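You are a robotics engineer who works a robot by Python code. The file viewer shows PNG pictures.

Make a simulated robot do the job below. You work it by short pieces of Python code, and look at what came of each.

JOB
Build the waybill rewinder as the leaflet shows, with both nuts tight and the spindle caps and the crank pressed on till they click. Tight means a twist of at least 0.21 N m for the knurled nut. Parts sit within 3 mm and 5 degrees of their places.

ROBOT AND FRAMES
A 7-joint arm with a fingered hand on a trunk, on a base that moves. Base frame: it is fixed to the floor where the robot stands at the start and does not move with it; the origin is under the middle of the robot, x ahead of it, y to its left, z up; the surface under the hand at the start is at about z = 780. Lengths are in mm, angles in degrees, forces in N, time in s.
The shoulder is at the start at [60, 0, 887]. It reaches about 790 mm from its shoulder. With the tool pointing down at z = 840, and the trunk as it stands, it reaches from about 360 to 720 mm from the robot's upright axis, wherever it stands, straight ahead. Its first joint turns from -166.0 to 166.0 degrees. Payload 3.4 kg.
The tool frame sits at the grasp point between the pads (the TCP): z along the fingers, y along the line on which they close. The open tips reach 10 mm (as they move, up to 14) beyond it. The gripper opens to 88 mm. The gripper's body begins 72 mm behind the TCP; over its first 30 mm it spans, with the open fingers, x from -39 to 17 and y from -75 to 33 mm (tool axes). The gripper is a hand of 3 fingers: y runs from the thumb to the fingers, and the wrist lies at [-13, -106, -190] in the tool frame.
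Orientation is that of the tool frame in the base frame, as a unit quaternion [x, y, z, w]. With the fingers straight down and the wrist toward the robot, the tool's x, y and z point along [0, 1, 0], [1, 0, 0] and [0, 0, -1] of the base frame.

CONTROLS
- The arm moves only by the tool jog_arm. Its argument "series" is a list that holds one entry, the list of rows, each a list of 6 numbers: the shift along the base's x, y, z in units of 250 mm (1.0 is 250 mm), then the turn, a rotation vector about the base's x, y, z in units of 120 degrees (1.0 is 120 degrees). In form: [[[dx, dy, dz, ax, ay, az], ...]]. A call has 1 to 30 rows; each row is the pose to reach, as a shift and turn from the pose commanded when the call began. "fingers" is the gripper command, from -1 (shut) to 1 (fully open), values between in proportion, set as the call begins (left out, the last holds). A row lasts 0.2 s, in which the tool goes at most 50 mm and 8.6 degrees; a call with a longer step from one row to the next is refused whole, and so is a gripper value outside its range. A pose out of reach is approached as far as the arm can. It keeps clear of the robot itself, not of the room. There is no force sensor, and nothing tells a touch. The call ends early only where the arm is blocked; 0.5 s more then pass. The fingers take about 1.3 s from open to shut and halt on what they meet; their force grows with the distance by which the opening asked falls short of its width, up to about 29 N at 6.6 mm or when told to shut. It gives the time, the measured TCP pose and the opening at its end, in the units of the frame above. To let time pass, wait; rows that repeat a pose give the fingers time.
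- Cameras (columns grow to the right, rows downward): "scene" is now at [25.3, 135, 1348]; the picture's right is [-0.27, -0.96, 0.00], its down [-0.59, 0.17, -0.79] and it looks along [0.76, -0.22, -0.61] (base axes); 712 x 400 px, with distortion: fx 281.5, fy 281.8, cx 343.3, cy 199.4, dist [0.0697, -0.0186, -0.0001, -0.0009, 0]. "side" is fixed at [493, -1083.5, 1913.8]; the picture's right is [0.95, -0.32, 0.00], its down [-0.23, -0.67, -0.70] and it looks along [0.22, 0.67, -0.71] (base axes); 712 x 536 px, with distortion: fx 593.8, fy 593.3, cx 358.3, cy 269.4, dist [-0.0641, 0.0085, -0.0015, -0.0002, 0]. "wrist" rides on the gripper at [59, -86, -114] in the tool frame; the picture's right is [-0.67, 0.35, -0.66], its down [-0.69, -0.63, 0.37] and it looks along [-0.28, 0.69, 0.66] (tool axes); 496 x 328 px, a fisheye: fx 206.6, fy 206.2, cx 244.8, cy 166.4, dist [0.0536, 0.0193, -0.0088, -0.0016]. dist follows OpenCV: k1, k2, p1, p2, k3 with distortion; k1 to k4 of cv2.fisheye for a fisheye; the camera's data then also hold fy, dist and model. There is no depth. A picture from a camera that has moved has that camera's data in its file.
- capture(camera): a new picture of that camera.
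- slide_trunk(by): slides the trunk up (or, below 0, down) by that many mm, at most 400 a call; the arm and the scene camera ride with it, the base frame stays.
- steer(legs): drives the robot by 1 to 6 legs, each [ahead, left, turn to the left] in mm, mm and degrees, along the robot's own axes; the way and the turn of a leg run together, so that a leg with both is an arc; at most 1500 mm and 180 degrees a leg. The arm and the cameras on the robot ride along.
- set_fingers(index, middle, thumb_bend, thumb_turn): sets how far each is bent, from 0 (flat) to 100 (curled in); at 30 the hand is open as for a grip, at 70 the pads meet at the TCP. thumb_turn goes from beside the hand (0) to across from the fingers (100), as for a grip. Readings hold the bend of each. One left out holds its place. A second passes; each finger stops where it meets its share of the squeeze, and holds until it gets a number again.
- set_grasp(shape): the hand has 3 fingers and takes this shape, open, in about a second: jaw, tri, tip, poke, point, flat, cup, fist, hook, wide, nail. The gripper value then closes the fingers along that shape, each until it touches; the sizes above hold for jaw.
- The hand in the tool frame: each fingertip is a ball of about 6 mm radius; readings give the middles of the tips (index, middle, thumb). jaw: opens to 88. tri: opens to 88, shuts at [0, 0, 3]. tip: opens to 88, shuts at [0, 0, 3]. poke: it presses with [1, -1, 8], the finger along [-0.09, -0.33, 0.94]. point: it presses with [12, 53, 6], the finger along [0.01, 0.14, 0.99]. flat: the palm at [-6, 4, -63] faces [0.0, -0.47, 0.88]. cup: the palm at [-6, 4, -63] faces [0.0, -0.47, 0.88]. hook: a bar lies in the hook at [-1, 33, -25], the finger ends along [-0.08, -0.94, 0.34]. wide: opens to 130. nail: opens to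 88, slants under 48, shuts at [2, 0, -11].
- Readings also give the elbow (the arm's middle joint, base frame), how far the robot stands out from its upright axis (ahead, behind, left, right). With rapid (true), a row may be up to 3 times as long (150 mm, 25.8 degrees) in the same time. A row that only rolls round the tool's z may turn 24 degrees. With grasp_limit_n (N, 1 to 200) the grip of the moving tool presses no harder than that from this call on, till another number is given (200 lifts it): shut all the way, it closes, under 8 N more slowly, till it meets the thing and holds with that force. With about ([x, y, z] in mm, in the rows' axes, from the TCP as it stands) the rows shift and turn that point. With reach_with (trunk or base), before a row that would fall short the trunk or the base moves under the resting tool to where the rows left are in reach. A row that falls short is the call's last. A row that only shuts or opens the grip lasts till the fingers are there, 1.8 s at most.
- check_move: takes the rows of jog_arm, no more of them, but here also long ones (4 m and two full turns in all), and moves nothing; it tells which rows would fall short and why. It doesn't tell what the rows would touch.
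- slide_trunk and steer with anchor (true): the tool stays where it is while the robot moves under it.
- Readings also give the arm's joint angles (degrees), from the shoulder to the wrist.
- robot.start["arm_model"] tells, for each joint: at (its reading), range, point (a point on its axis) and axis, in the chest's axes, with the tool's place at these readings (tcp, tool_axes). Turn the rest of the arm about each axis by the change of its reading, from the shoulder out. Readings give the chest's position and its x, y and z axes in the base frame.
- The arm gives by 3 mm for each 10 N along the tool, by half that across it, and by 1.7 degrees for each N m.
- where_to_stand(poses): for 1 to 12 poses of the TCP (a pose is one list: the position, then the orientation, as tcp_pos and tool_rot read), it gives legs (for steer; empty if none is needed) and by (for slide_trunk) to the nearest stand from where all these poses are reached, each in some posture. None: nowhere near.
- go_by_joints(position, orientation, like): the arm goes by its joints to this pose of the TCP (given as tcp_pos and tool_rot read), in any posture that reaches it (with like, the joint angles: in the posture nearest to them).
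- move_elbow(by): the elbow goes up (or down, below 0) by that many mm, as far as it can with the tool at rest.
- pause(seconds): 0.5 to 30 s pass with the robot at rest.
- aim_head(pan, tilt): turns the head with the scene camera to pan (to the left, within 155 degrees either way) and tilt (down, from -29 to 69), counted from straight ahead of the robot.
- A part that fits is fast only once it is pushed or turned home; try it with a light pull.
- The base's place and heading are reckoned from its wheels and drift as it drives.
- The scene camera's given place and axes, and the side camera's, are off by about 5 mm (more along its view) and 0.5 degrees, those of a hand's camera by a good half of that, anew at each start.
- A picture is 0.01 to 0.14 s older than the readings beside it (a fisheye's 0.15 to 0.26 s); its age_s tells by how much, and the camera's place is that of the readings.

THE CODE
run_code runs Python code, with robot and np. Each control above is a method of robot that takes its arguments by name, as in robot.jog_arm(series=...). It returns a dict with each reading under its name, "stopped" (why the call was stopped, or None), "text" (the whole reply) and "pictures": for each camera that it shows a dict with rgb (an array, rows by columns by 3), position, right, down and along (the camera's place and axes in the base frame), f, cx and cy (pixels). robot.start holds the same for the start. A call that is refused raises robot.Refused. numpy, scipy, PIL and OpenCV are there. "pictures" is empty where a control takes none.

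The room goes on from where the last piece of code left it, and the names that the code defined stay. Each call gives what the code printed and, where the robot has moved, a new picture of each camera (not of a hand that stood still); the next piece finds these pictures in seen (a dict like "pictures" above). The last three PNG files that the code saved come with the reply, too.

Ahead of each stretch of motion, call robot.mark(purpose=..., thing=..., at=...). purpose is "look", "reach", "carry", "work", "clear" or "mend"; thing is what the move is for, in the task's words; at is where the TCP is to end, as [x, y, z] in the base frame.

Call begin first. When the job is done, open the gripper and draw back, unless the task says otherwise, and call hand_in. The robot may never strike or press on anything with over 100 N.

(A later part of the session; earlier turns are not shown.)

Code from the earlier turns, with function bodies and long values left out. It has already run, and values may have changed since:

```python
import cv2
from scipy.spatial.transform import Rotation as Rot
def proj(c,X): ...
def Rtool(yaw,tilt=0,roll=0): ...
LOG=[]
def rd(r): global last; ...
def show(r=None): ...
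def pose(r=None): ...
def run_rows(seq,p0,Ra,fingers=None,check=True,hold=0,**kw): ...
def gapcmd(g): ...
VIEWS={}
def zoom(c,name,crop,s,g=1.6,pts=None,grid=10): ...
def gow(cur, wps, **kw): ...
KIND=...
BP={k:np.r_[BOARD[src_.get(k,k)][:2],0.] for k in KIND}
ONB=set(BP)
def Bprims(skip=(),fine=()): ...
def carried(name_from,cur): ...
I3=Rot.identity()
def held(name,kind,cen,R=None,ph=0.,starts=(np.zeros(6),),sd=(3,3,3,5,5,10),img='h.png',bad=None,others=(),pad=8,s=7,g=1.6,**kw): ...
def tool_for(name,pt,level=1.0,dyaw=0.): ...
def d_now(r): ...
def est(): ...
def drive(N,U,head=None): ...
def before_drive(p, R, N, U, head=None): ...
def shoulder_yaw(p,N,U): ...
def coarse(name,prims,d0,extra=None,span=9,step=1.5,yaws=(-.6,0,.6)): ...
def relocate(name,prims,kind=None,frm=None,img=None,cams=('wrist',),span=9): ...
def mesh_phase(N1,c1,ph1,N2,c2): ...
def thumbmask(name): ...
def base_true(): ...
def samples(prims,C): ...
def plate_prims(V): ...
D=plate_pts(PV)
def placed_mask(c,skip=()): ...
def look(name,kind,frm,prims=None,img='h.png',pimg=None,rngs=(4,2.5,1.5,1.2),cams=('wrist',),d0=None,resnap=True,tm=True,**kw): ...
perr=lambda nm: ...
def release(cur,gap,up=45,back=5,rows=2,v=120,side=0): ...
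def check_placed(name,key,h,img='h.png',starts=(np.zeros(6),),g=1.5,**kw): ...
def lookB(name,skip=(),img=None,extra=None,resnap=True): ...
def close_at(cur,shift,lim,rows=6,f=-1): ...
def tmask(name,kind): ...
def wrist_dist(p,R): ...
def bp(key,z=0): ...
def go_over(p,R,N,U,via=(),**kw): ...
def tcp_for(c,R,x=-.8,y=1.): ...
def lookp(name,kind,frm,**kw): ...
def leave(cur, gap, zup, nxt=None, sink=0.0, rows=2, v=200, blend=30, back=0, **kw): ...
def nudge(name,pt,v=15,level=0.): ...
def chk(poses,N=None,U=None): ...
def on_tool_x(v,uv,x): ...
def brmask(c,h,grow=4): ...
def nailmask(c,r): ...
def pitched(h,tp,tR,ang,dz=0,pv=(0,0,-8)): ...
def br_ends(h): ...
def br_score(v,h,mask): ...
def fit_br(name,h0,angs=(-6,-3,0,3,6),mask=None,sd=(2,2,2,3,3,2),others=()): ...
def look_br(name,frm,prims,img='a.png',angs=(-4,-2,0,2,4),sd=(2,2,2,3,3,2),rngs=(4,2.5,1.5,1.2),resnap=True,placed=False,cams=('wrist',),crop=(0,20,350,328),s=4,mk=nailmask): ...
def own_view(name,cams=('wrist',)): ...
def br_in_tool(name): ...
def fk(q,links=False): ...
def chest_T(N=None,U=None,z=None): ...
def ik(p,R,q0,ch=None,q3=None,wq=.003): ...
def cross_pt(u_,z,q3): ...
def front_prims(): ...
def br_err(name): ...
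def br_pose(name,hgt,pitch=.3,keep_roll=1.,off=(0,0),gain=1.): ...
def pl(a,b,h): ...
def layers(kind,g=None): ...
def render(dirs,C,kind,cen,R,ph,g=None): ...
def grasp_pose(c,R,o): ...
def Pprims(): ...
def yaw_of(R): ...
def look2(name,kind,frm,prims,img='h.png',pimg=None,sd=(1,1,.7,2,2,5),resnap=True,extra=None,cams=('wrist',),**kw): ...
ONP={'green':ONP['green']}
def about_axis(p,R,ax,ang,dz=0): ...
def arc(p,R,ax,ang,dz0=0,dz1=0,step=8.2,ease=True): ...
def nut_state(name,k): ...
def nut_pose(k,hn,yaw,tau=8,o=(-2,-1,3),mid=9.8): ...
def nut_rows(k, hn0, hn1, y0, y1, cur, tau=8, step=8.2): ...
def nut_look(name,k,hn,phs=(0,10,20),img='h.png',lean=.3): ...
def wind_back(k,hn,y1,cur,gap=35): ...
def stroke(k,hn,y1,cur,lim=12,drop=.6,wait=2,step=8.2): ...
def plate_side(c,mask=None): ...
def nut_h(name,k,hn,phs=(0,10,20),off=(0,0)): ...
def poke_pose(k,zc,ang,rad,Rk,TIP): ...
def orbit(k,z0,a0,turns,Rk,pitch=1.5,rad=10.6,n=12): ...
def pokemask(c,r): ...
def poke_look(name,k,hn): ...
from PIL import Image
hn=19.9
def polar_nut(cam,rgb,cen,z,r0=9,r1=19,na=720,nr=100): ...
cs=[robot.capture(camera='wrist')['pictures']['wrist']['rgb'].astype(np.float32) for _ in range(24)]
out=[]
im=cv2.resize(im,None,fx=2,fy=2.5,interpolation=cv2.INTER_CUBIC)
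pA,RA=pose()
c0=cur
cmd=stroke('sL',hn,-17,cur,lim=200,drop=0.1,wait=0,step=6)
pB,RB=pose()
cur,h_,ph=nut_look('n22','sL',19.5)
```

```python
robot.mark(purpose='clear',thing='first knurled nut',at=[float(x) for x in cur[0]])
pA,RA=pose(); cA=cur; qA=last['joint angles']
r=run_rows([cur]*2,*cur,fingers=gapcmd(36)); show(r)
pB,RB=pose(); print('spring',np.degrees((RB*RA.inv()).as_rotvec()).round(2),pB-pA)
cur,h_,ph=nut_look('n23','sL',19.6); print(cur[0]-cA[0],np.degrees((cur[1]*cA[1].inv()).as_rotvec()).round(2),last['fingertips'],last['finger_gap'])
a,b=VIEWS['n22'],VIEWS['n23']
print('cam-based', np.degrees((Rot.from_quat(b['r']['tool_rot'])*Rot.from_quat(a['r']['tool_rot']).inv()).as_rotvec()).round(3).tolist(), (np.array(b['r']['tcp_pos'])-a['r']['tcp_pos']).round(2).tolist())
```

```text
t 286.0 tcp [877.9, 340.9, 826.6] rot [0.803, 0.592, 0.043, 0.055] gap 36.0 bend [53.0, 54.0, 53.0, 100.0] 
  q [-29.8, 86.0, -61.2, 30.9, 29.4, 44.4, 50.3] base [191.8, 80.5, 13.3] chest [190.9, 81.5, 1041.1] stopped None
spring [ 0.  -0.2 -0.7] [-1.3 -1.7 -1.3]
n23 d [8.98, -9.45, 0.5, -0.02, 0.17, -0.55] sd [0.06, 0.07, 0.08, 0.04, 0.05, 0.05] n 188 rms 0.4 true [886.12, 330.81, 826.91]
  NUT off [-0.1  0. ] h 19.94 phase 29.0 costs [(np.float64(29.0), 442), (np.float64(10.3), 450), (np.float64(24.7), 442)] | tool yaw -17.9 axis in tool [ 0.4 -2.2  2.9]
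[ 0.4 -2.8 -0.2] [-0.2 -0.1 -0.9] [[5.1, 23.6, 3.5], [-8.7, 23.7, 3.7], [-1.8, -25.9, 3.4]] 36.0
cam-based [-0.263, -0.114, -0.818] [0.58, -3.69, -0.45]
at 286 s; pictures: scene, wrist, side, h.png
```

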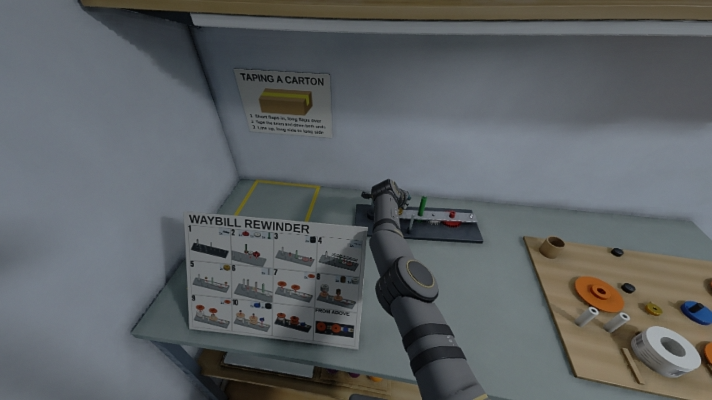

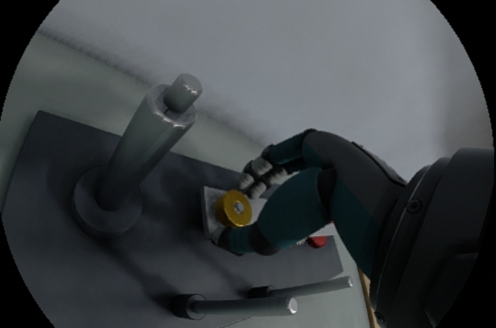

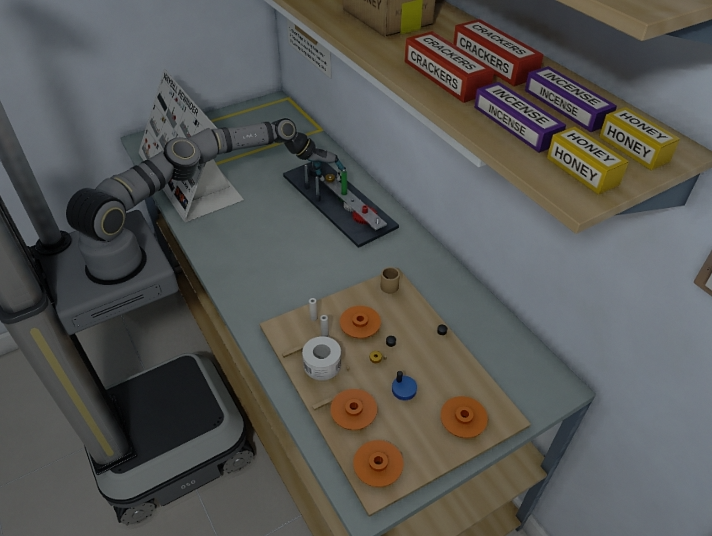

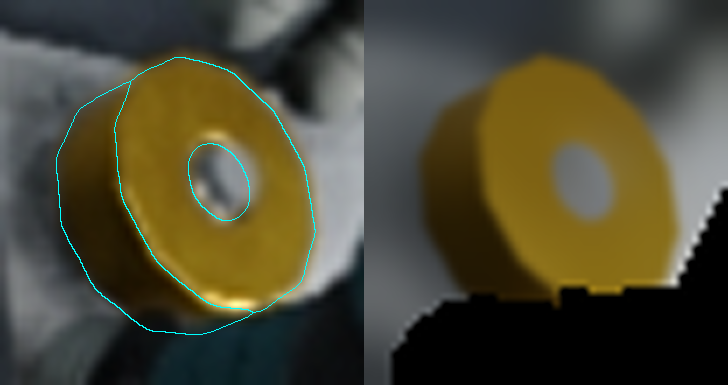

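```python
for yaw in (46,52):
    R=Rtool(yaw,8); p,_=grasp_pose(bp('nut2',9.6),R,[-1.5,-.5,3]) if isinstance(grasp_pose(bp('nut2',9.6),R,[-1.5,-.5,3]),tuple) else (grasp_pose(bp('nut2',9.6),R,[-1.5,-.5,3]),0)
    for U in (-380,-430,-480):
        print(yaw,U); print(chk([(p+[0,0,110],R),(p+[0,0,40],R),(p,R)],206,U))
```

```text
(name, kind, cen, R=None, ph=0.0, starts=(array([0., 0., 0., 0., 0., 0.]),), sd=(3, 3, 3, 5, 5, 10), img='h.png', bad=None, others=(), pad=8, s=7, g=1.6, **kw)
46 -380
every row is in reach
fingertips at the last pose, as now bent (base frame): [[711.0, 110.0, 805.0], [721.0, 100.0, 805.0], [681.0, 69.0, 799.0]]
46 -430
every row is in reach
fingertips at the last pose, as now bent (base frame): [[700.0, 158.0, 805.0], [710.0, 149.0, 805.0], [670.0, 118.0, 799.0]]
46 -480
every row is in reach
fingertips at the last pose, as now bent (base frame): [[689.0, 207.0, 805.0], [699.0, 198.0, 805.0], [659.0, 167.0, 799.0]]
52 -380
every row is in reach
fingertips at the last pose, as now bent (base frame): [[709.0, 111.0, 805.0], [720.0, 102.0, 805.0], [683.0, 68.0, 799.0]]
52 -430
every row is in reach
fingertips at the last pose, as now bent (base frame): [[698.0, 159.0, 805.0], [709.0, 151.0, 805.0], [672.0, 116.0, 799.0]]
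52 -480
every row is in reach
fingertips at the last pose, as now bent (base frame): [[687.0, 208.0, 805.0], [698.0, 200.0, 805.0], [661.0, 165.0, 799.0]]
at 286 s; pictures: scene, wrist, side
```

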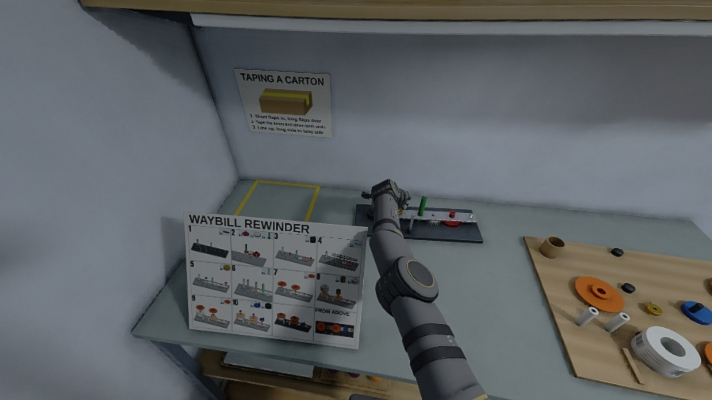

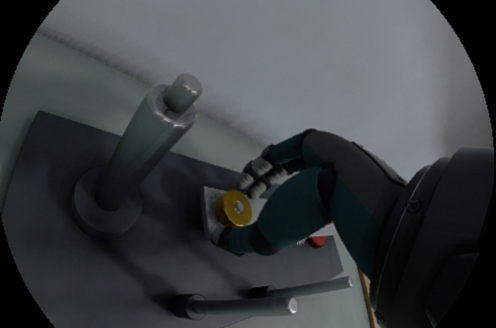

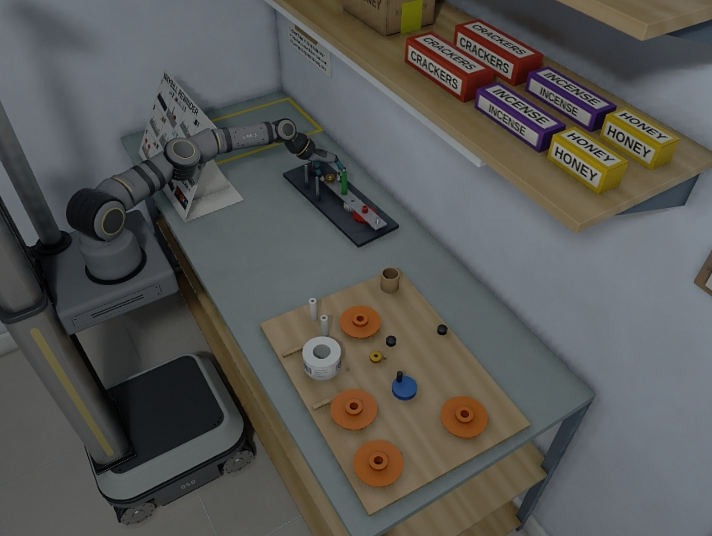

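```python
KIND.setdefault('nut1','nut'); ONP['nut1']=(D['sL_b']+[0,0,19.8],I3,0.)
Rg=Rtool(47,8); pg=grasp_pose(bp('nut2',9.6),Rg,[-1.5,-.5,3])
robot.mark(purpose='reach',thing='second knurled nut',at=[float(x) for x in pg])
r=go_over(pg+[0,0,95],Rg,206,-410,via=[(cur[0]+[0,0,30],None,120),(np.r_[cur[0][:2],925],None)],v=230,blend=25,fingers=gapcmd(37))
show(r)
cur=relocate('m1',Bprims(),img='g.png')
```

```text
rows 14 t 289.3 tcp [691.4, 117.5, 901.9] moved-asked [ 0.2 -0.9  1.4] gap 35.1 q [52.4, 24.2, 29.1, 113.7, 55.8, 34.1, -106.8]
drove [-5.6, -442.7] 0.0 -> nu [ 205.2 -407.5] 13.04 t 292.0 None
t 292.0 tcp [786.7, -311.1, 900.5] rot [0.358, 0.931, 0.069, 0.026] gap 35.1 bend [53.0, 53.0, 54.0, 100.0] 
  q [52.4, 24.2, 29.0, 113.6, 55.7, 34.2, -106.6] base [286.5, -351.0, 13.8] chest [287.6, -348.1, 1040.5] stopped None
m1 d [5.32, -11.35, -0.82, 0.16, 0.0, -0.86] sd [0.09, 0.08, 0.11, 0.04, 0.04, 0.02] n 574 rms 0.3 true [791.68, -322.19, 901.27]
  drift [2.62, -2.8, -1.32, 0.11, 0.0, -0.31]
  base [ 207.5 -408.1] 12.74
at 292 s; pictures: scene, wrist, side, g.png
```

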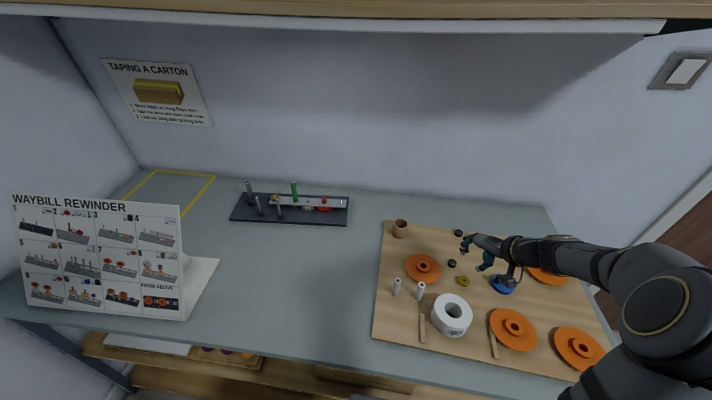

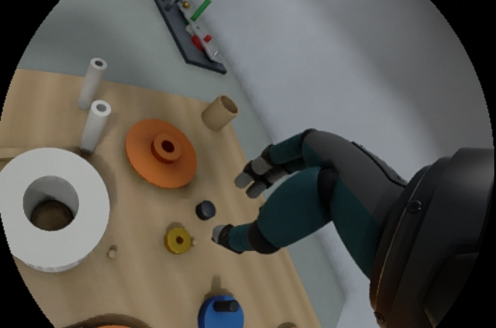

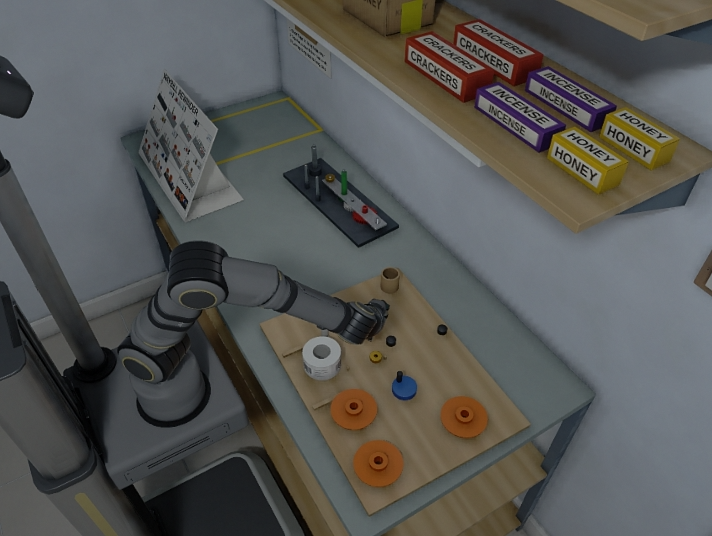

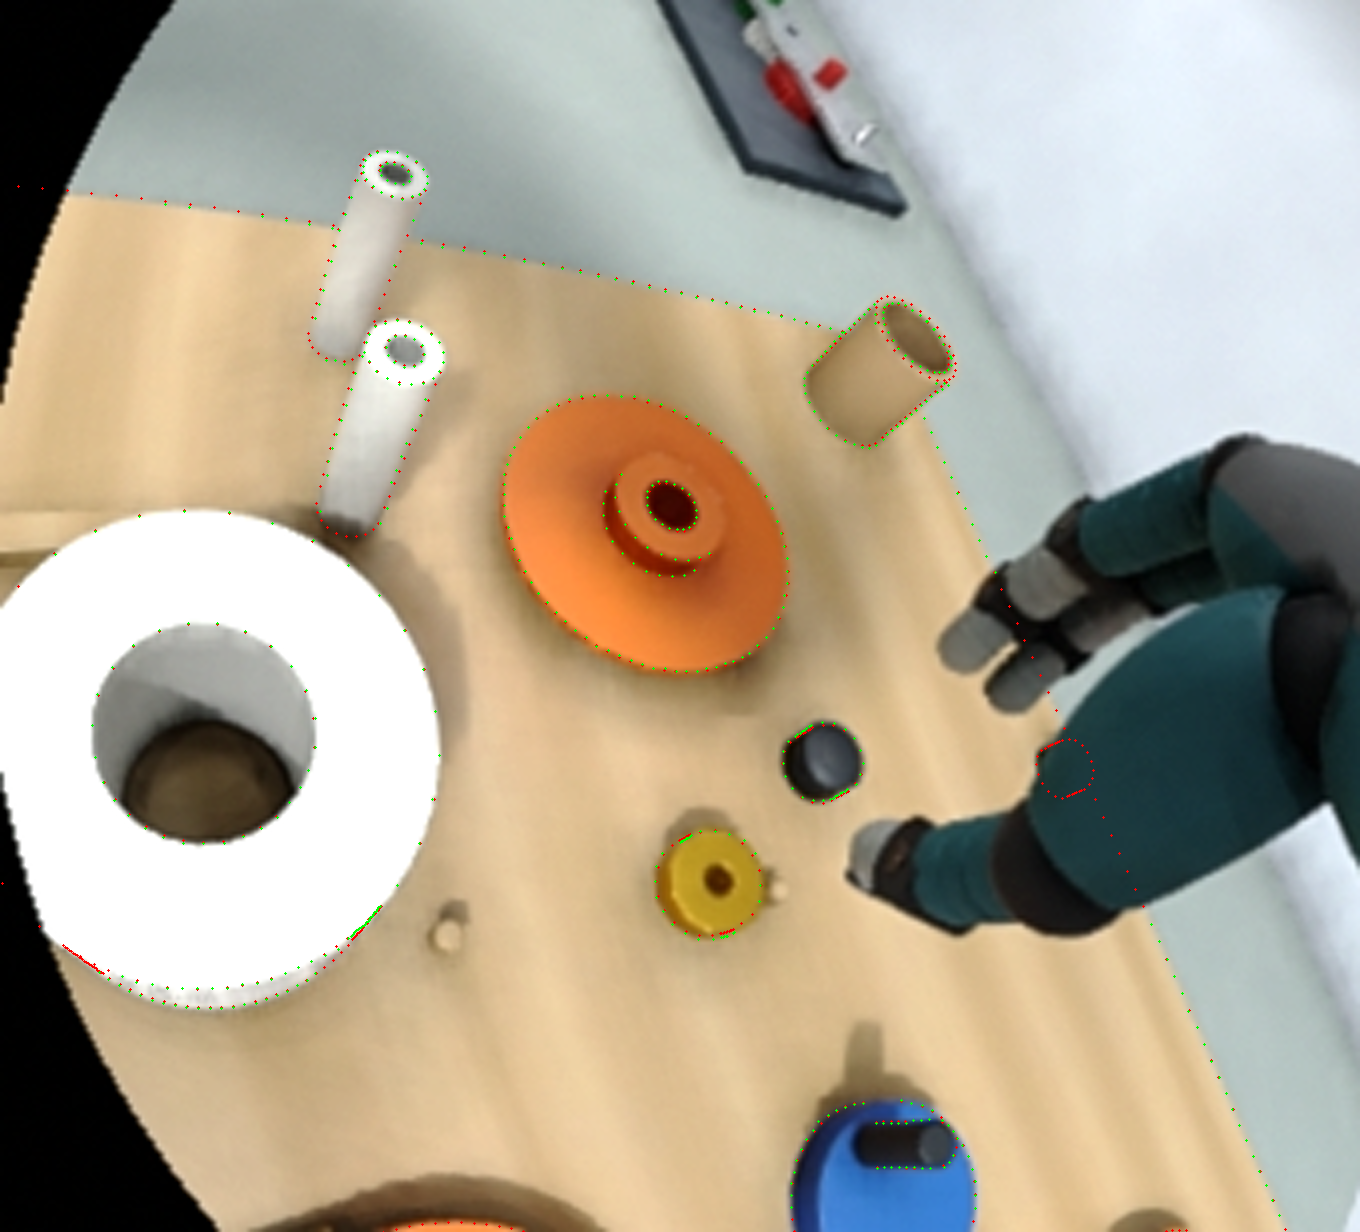

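```python
r=gow(cur,[(pg+[0,0,17],Rg)],v=160,hold=1)
cur=lookB('m2',skip=('nut2',))
h=held('m2','nut',bp('nut2'),I3,BP['nut2'][2],sd=(2,2,.2,.1,.1,10),bad=tmask('m2','nut'))
print(h[0]-bp('nut2'),cur[0]-pg)
```

```text
rows 5 t 293.4 tcp [789.1, -313.8, 821.5] moved-asked [ 1.1 -0.1 -0.5] gap 35.1 q [54.1, 38.6, 31.0, 112.7, 60.6, 25.0, -121.0]
m2 d [3.93, -8.03, 2.32, 0.12, 0.04, -0.76] sd [0.06, 0.07, 0.08, 0.03, 0.03, 0.03] n 418 rms 0.27 true [792.5, -322.83, 823.93]
m2 nut cost 169 c [793.33, -326.33, 793.25] lean [-0.02, -0.0] ph 7.71 | in tool [-2.97, -6.2, 30.12] axis [-0.02, 7.87] sd [0.21, 0.17, 0.18, 0.1, 0.1, 2.09]
[-0.7 -0.4  0.1] [-0.5  2.  18.2]
at 293 s; pictures: scene, wrist, side, h.png
```

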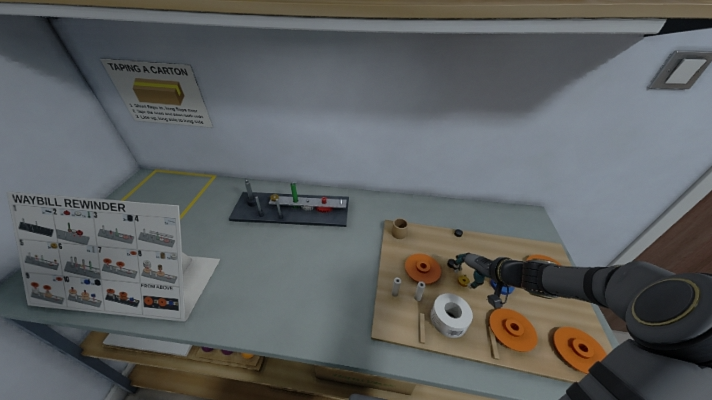

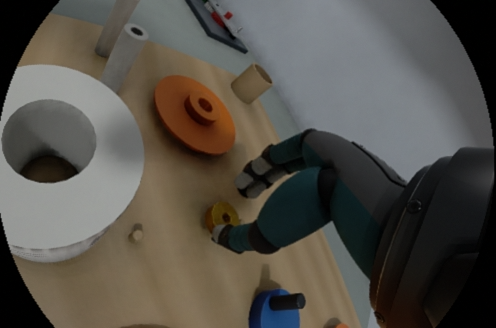

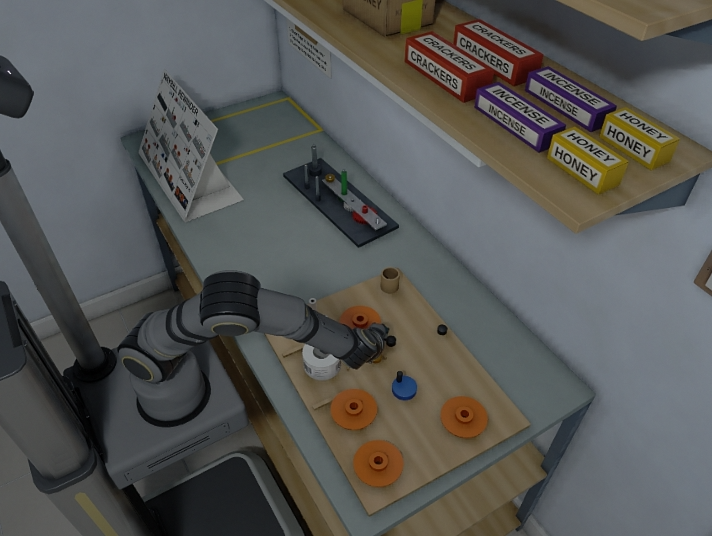

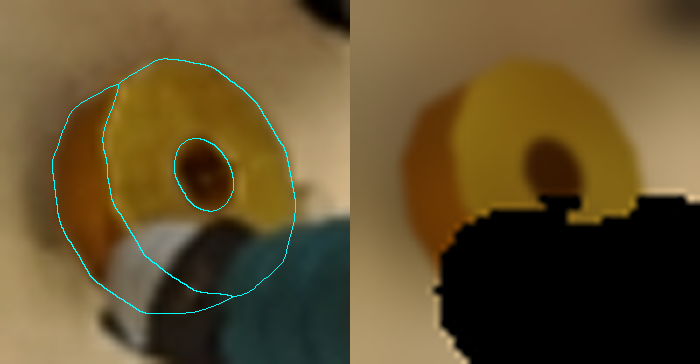

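```python
BP['nut2'][:2]=h[0][:2]; pg=grasp_pose(bp('nut2',9.6),Rg,[-1.5,-.5,3])
r=gow(cur,[(pg+[0,0,10],Rg),(pg,Rg,45)],v=70,blend=4)
r=close_at(cur,[0,0,0],12,rows=2)
cur=lookB('m3',skip=('nut2',))
h=held('m3','nut',bp('nut2'),I3,BP['nut2'][2],sd=(2,2,1,2,2,10),bad=tmask('m3','nut'))
print(h[0]-bp('nut2'),cur[0]-pg)
```

```text
rows 3 t 294.3 tcp [787.5, -315.3, 804.8] moved-asked [-1.4  0.9  1.5] gap 35.6 q [55.0, 42.1, 31.7, 112.1, 61.5, 23.2, -124.3]
t 295.9 gap 19.8 tips [[5.3, 14.5, 3.2], [-9.8, 15.0, 3.8], [-0.8, -17.8, 2.3]] None
m3 d [4.18, -8.21, -0.24, -0.01, -0.03, -0.92] sd [0.06, 0.05, 0.07, 0.03, 0.03, 0.02] n 438 rms 0.3 true [792.05, -324.89, 805.02]
m3 nut cost 211 c [793.46, -327.82, 793.33] lean [-0.9, 0.49] ph 10.82 | in tool [-2.99, -2.77, 11.43] axis [0.8, 7.6] sd [0.61, 0.24, 0.52, 1.24, 0.88, 3.18]
[ 0.1 -1.5  0.2] [-0.2  0.4 -0.7]
at 296 s; pictures: scene, wrist, side, h.png
```

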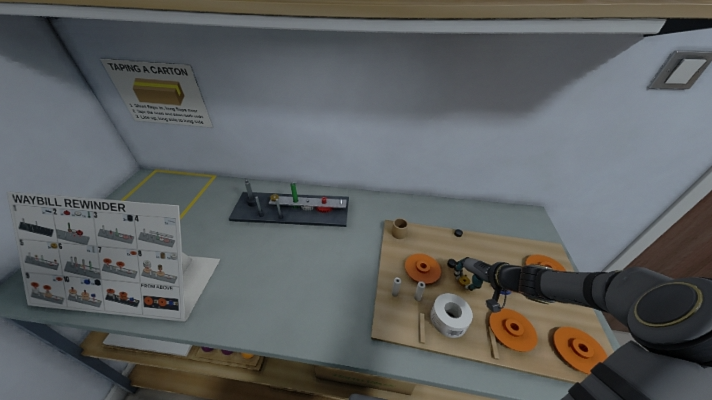

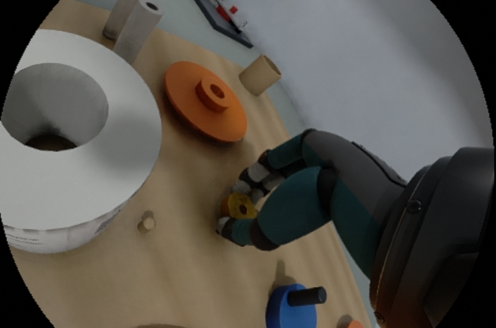

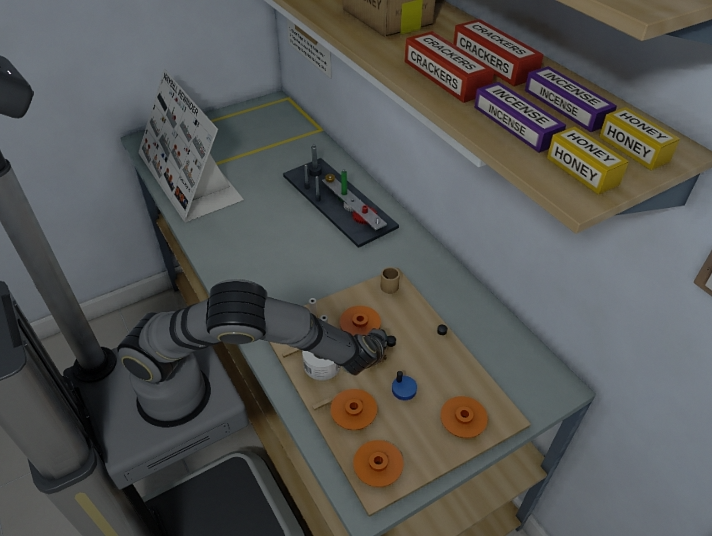

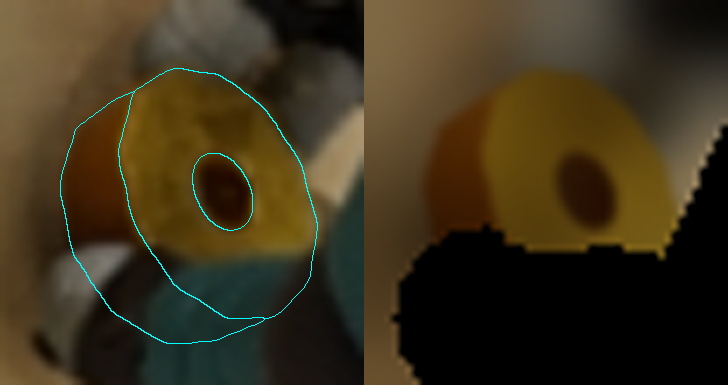

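```python
ONB.discard('nut2')
for y in (47,43,40,-17,-22):
    p,R=nut_pose('sR',20,y); print(y, chk([(p+[0,0,50],R),(p,R)],212,-111).split('\n')[0][:200])
```

```text
47 would fall short: row 1, 2 (row 1: the arm is stretched; short by 16.0 mm and 0.0 degrees; no clear posture reaches the last pose from here; it does with the base 100.0 mm ahead and 0.0 to the left; i
43 would fall short: row 1, 2 (row 1: the arm is stretched; short by 8.0 mm and 0.0 degrees; no clear posture reaches the last pose from here; it does with the base 100.0 mm ahead and 0.0 to the left; it
40 would fall short: row 2 (row 2: the arm is stretched; short by 25.0 mm and 0.0 degrees; the last pose is in reach with the trunk moved by -50.0 mm; with reach_with the robot looks for a place from whi
-17 every row is in reach
-22 every row is in reach
at 296 s; pictures: scene, wrist, side
```

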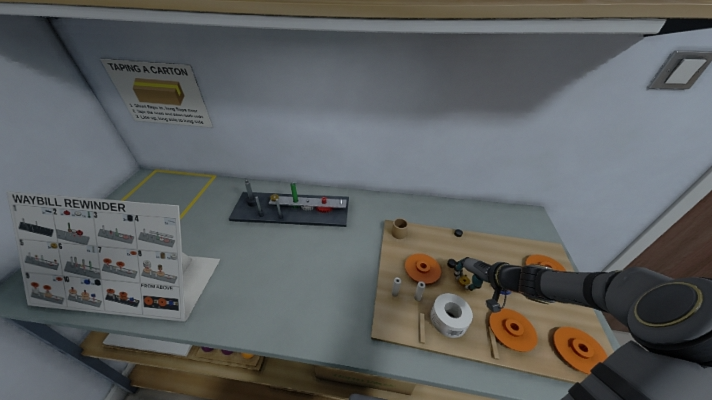

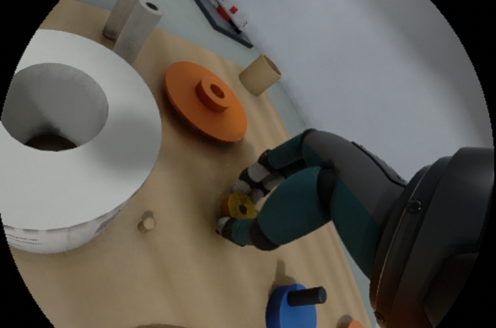

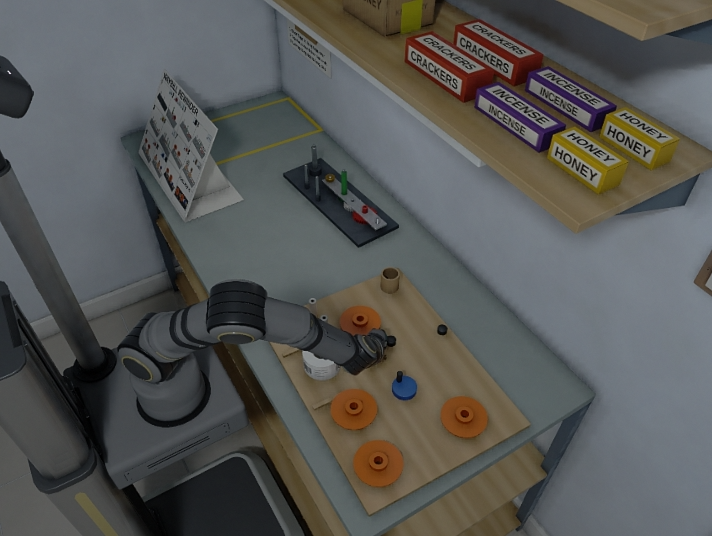

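```python
for y in (40,35,30,25,20,10,0,-10,-17,-22,-28):
    p,R=nut_pose('sR',20,y); pb,Rb=before_drive(p,R,212,-111)
    t=chk([(p+[0,0,50],R),(p,R)],212,-111).split('\n')[0]
    print(y, np.round(wrist_dist(pb,Rb),1), t[:150])
```

```text
40 576.5 would fall short: row 2 (row 2: the arm is stretched; short by 25.0 mm and 0.0 degrees; the last pose is in reach with the trunk moved by -50.0 mm; wi
35 569.7 every row is in reach
30 564.0 every row is in reach
25 559.3 every row is in reach
20 555.8 every row is in reach
10 552.3 every row is in reach
0 553.7 every row is in reach
-10 560.0 every row is in reach
-17 567.0 every row is in reach
-22 573.4 every row is in reach
-28 582.2 would fall short: row 1, 2 (row 1: the arm is stretched; short by 5.0 mm and 1.0 degrees; no clear posture reaches the last pose from here; it does wi
at 296 s; pictures: scene, wrist, side
```

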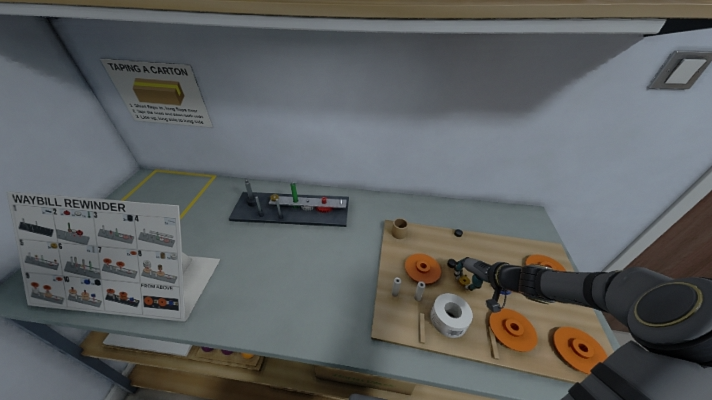

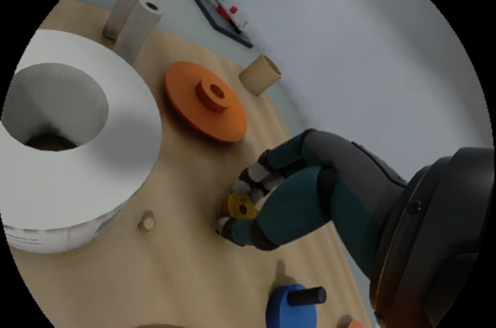

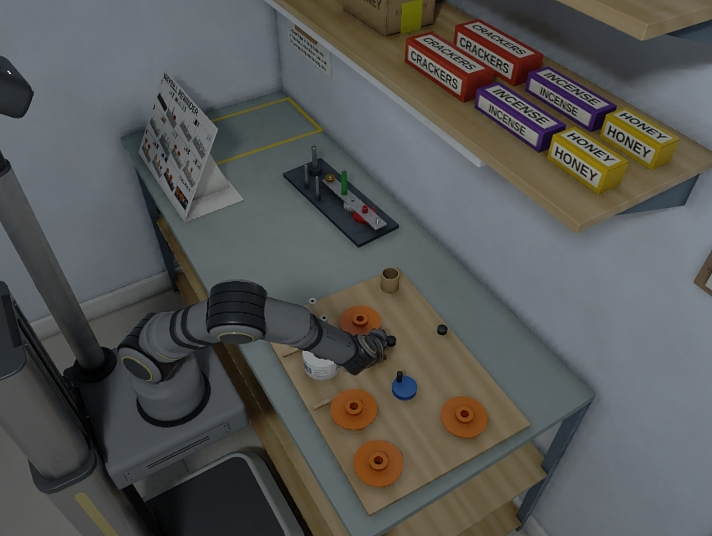

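```python
tg,Rt=tool_for('m3',D['sR_t']+[0,0,26],level=0.5,dyaw=31-yaw_of(cur[1]))
robot.mark(purpose='carry',thing='second knurled nut',at=[float(x) for x in tg-[0,0,38]])
r=go_over(tg,Rt,215,-111,via=[(cur[0]+[0,0,25],None,110),(cur[0]+[10,0,62],None)],v=220,blend=25)
show(r)
cur=relocate('m4',Pprims(),'nut','m3',img='g.png')
h=held('m4','nut',*carried('m3',cur),sd=(1,1,.7,2,2,5),bad=tmask('m4','nut')); print(h[0]-D['sR_t'])
```

```text
rows 11 t 298.5 tcp [1008.7, -173.2, 868.6] moved-asked [0.9 1.7 0.5] gap 18.8 q [4.2, 70.1, -4.1, 36.4, 35.3, 36.0, -44.0]
drove [7.5, 293.1] 0.0 -> nu [ 214.  -107.7] 12.8 t 300.8 None
t 300.8 tcp [944.7, 116.6, 867.6] rot [0.485, 0.872, 0.062, 0.028] gap 18.2 bend [63.0, 61.0, 60.0, 100.0] 
  q [4.2, 69.7, -4.0, 37.0, 35.4, 35.6, -44.4] base [219.7, -57.1, 13.6] chest [225.2, -59.3, 1040.9] stopped None
m4 d [10.31, -16.44, 1.37, -0.14, 0.14, -1.0] sd [0.18, 0.18, 0.21, 0.07, 0.09, 0.05] n 290 rms 0.25 true [954.6, 100.34, 868.57]
  drift [-0.82, -5.66, 1.61, -0.19, 0.14, -0.08]
  base [ 212. -112.] 12.72
m4 nut cost 378 c [954.19, 97.0, 856.83] lean [-0.59, -0.13] ph 11.1 | in tool [-2.77, -3.6, 11.34] axis [0.75, 7.03] sd [0.44, 0.09, 0.4, 0.63, 0.61, 1.6]
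[-0.9 -4.4 25.8]
at 301 s; pictures: scene, wrist, side, g.png, h.png
```

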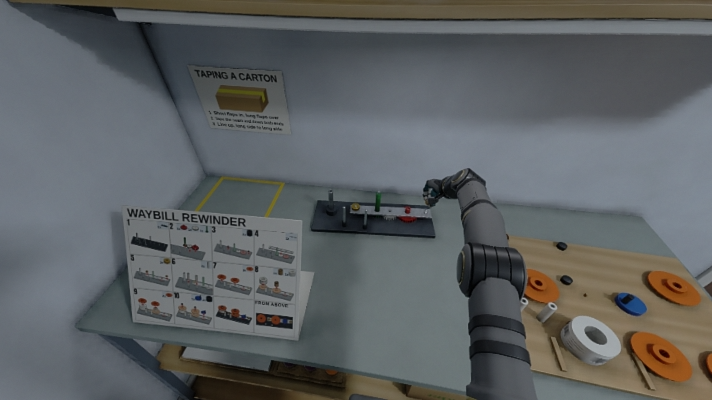

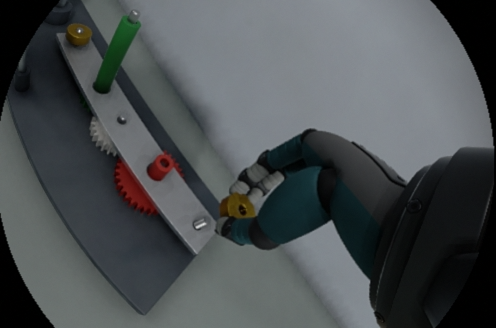

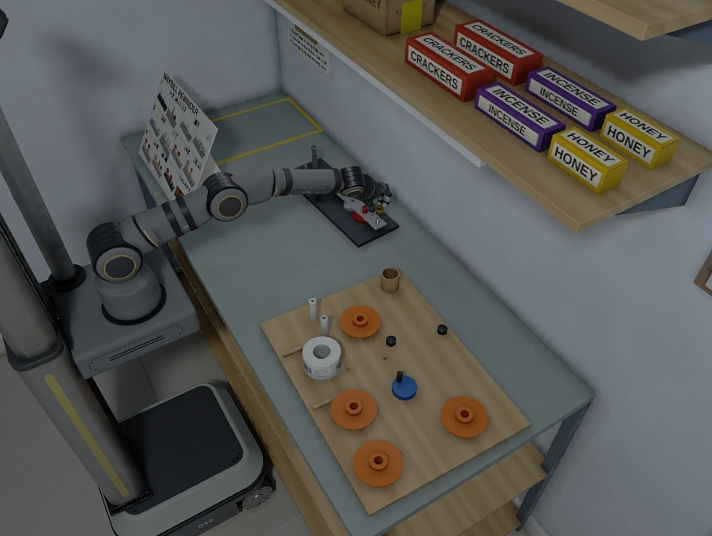

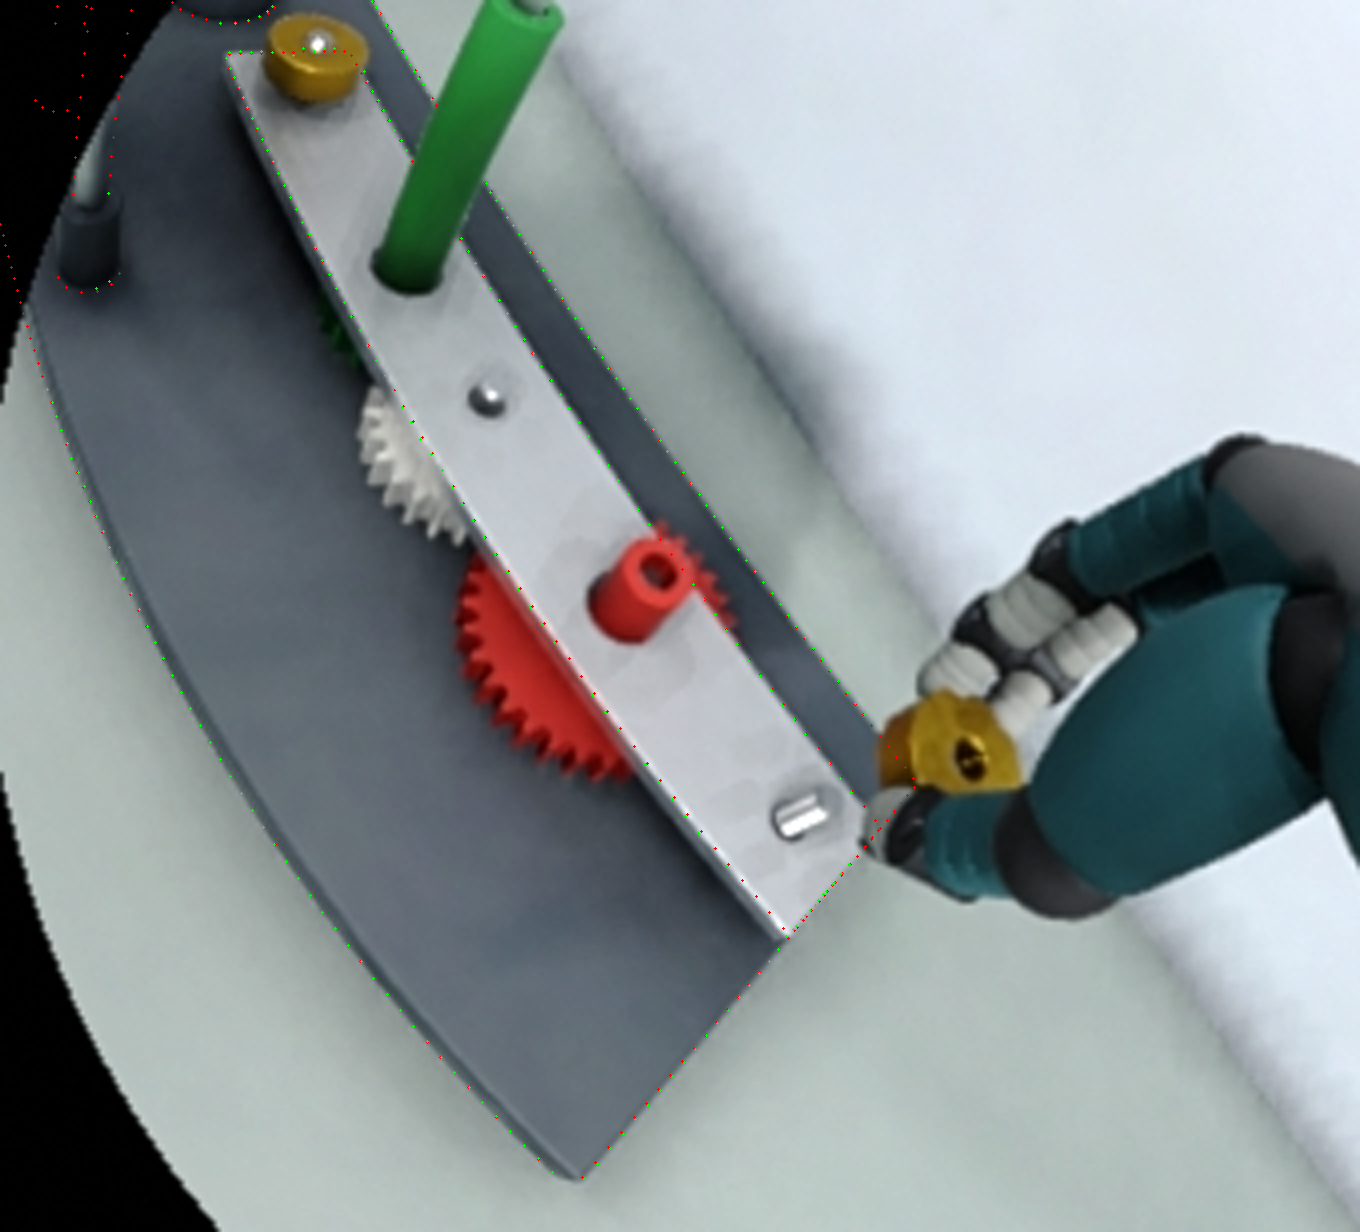

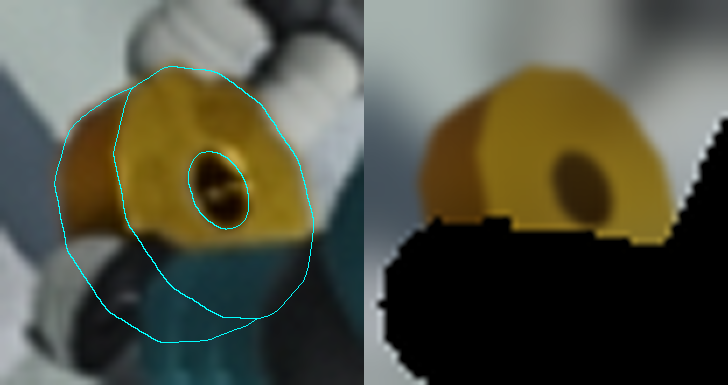

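```python
tg,Rt=tool_for('m4',D['sR_t']+[0,0,4],level=0.5)
r=gow(cur,[(tg,Rt)],v=70,hold=1)
cur=look2('m5','nut','m4',Pprims(),pimg='g.png'); h=VIEWS['m5']['held']; print(h[0]-D['sR_t'])
```

```text
rows 3 t 301.8 tcp [945.5, 121.0, 846.6] moved-asked [-0.2 -0.   0.8] gap 18.2 q [4.0, 73.2, -3.5, 34.8, 35.5, 34.3, -44.6]
m5 d [9.1, -15.32, 1.06, -0.17, 0.11, -0.89] sd [0.13, 0.15, 0.18, 0.07, 0.08, 0.05] n 231 rms 0.17 true [955.34, 105.3, 847.53]
m5 nut cost 414 c [954.89, 101.95, 835.79] lean [-0.25, -0.58] ph 12.09 | in tool [-2.75, -3.68, 11.32] axis [0.18, 7.23] sd [0.41, 0.12, 0.37, 1.01, 0.63, 1.6]
[-0.2  0.5  4.7]
at 302 s; pictures: scene, wrist, side, g.png, h.png
```

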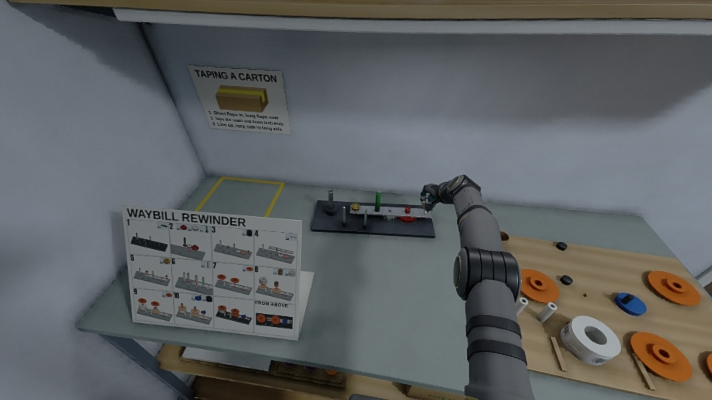

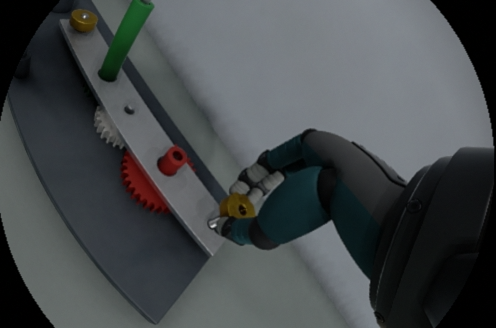

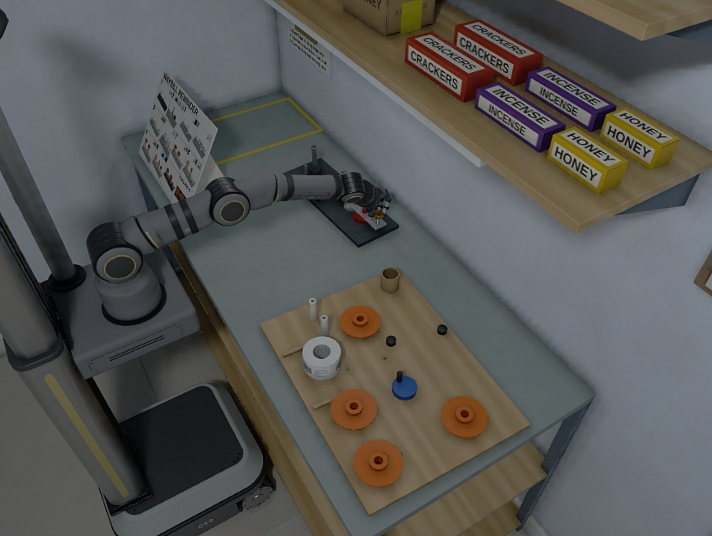

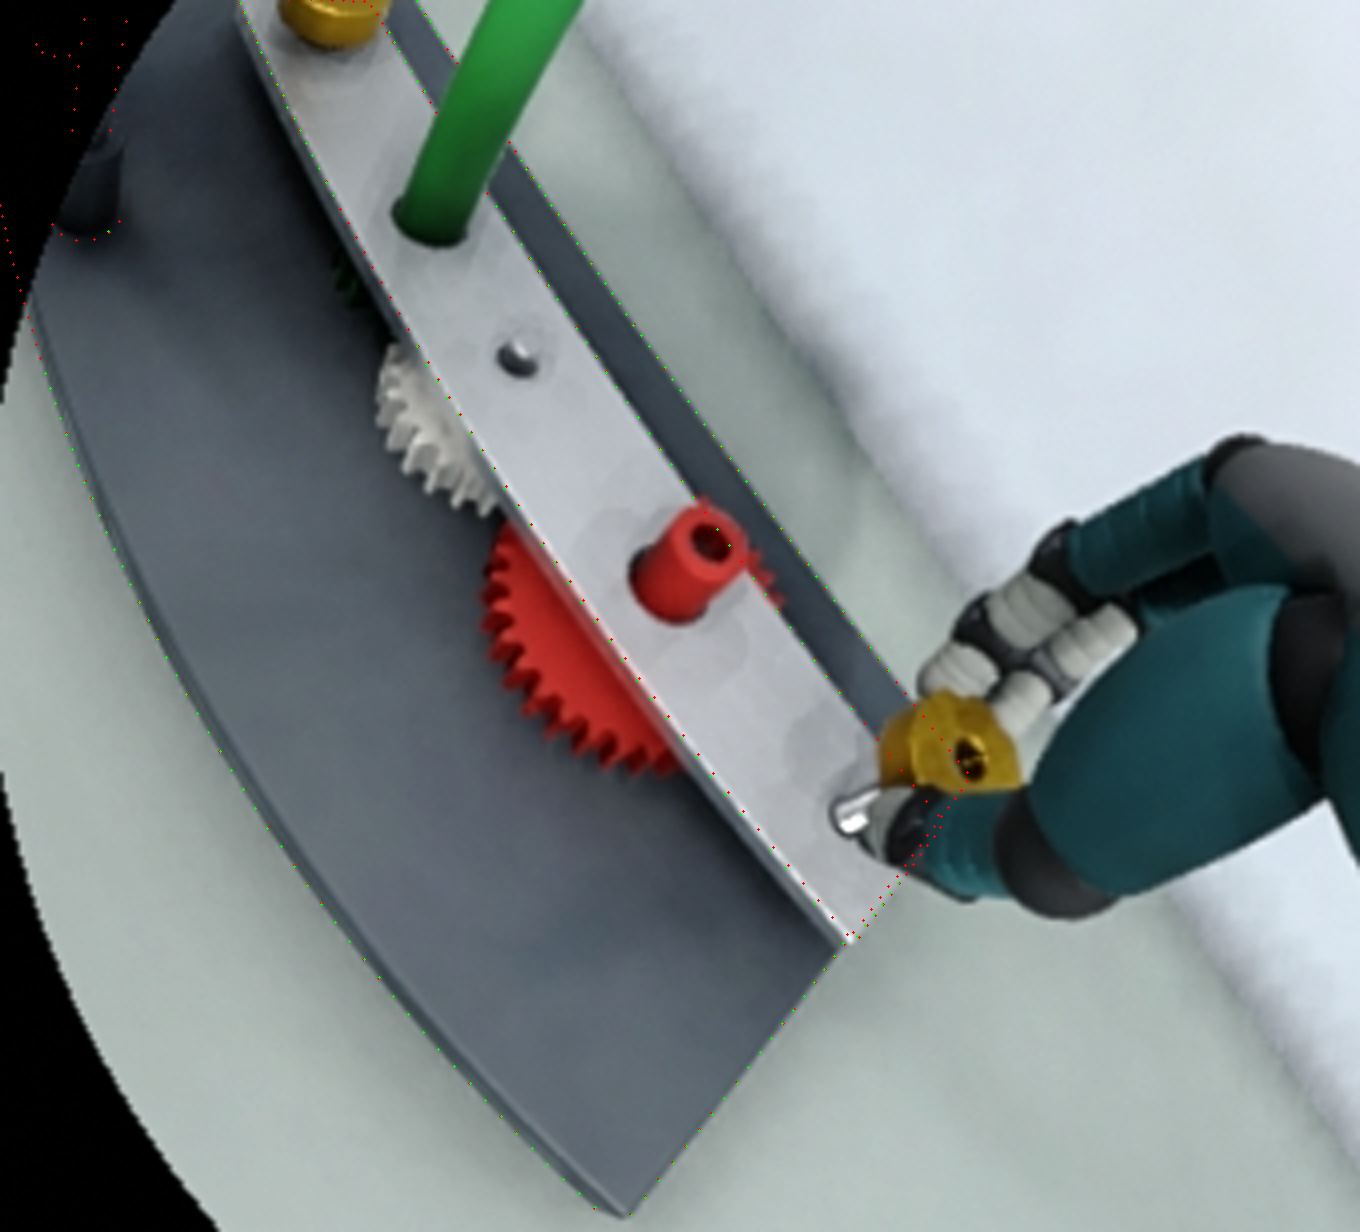

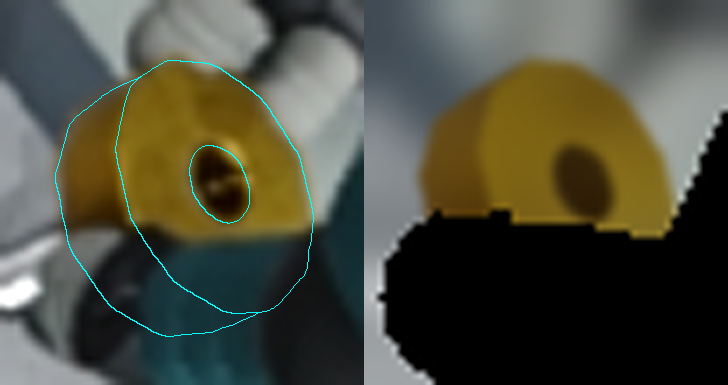

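```python
ims=[]
for nm,crop in (('m4',(175,200,245,260)),('m5',(185,200,255,260))):
    c=VIEWS[nm]['cam']; a=np.radians(np.arange(0,360,20)); ringp=lambda k,h,r:D[k+'_b']+np.c_[r*np.cos(a),r*np.sin(a),np.full(len(a),h)]
    ims.append(zoom(c,None,crop,10,1.3,[(proj(c,ringp('sR',20,4)),(255,0,0)),(proj(c,ringp('sR',37,4)),(0,160,255))]))
Image.fromarray(np.hstack(ims)).save('a.png')
```

```text
at 302 s; pictures: a.png
```

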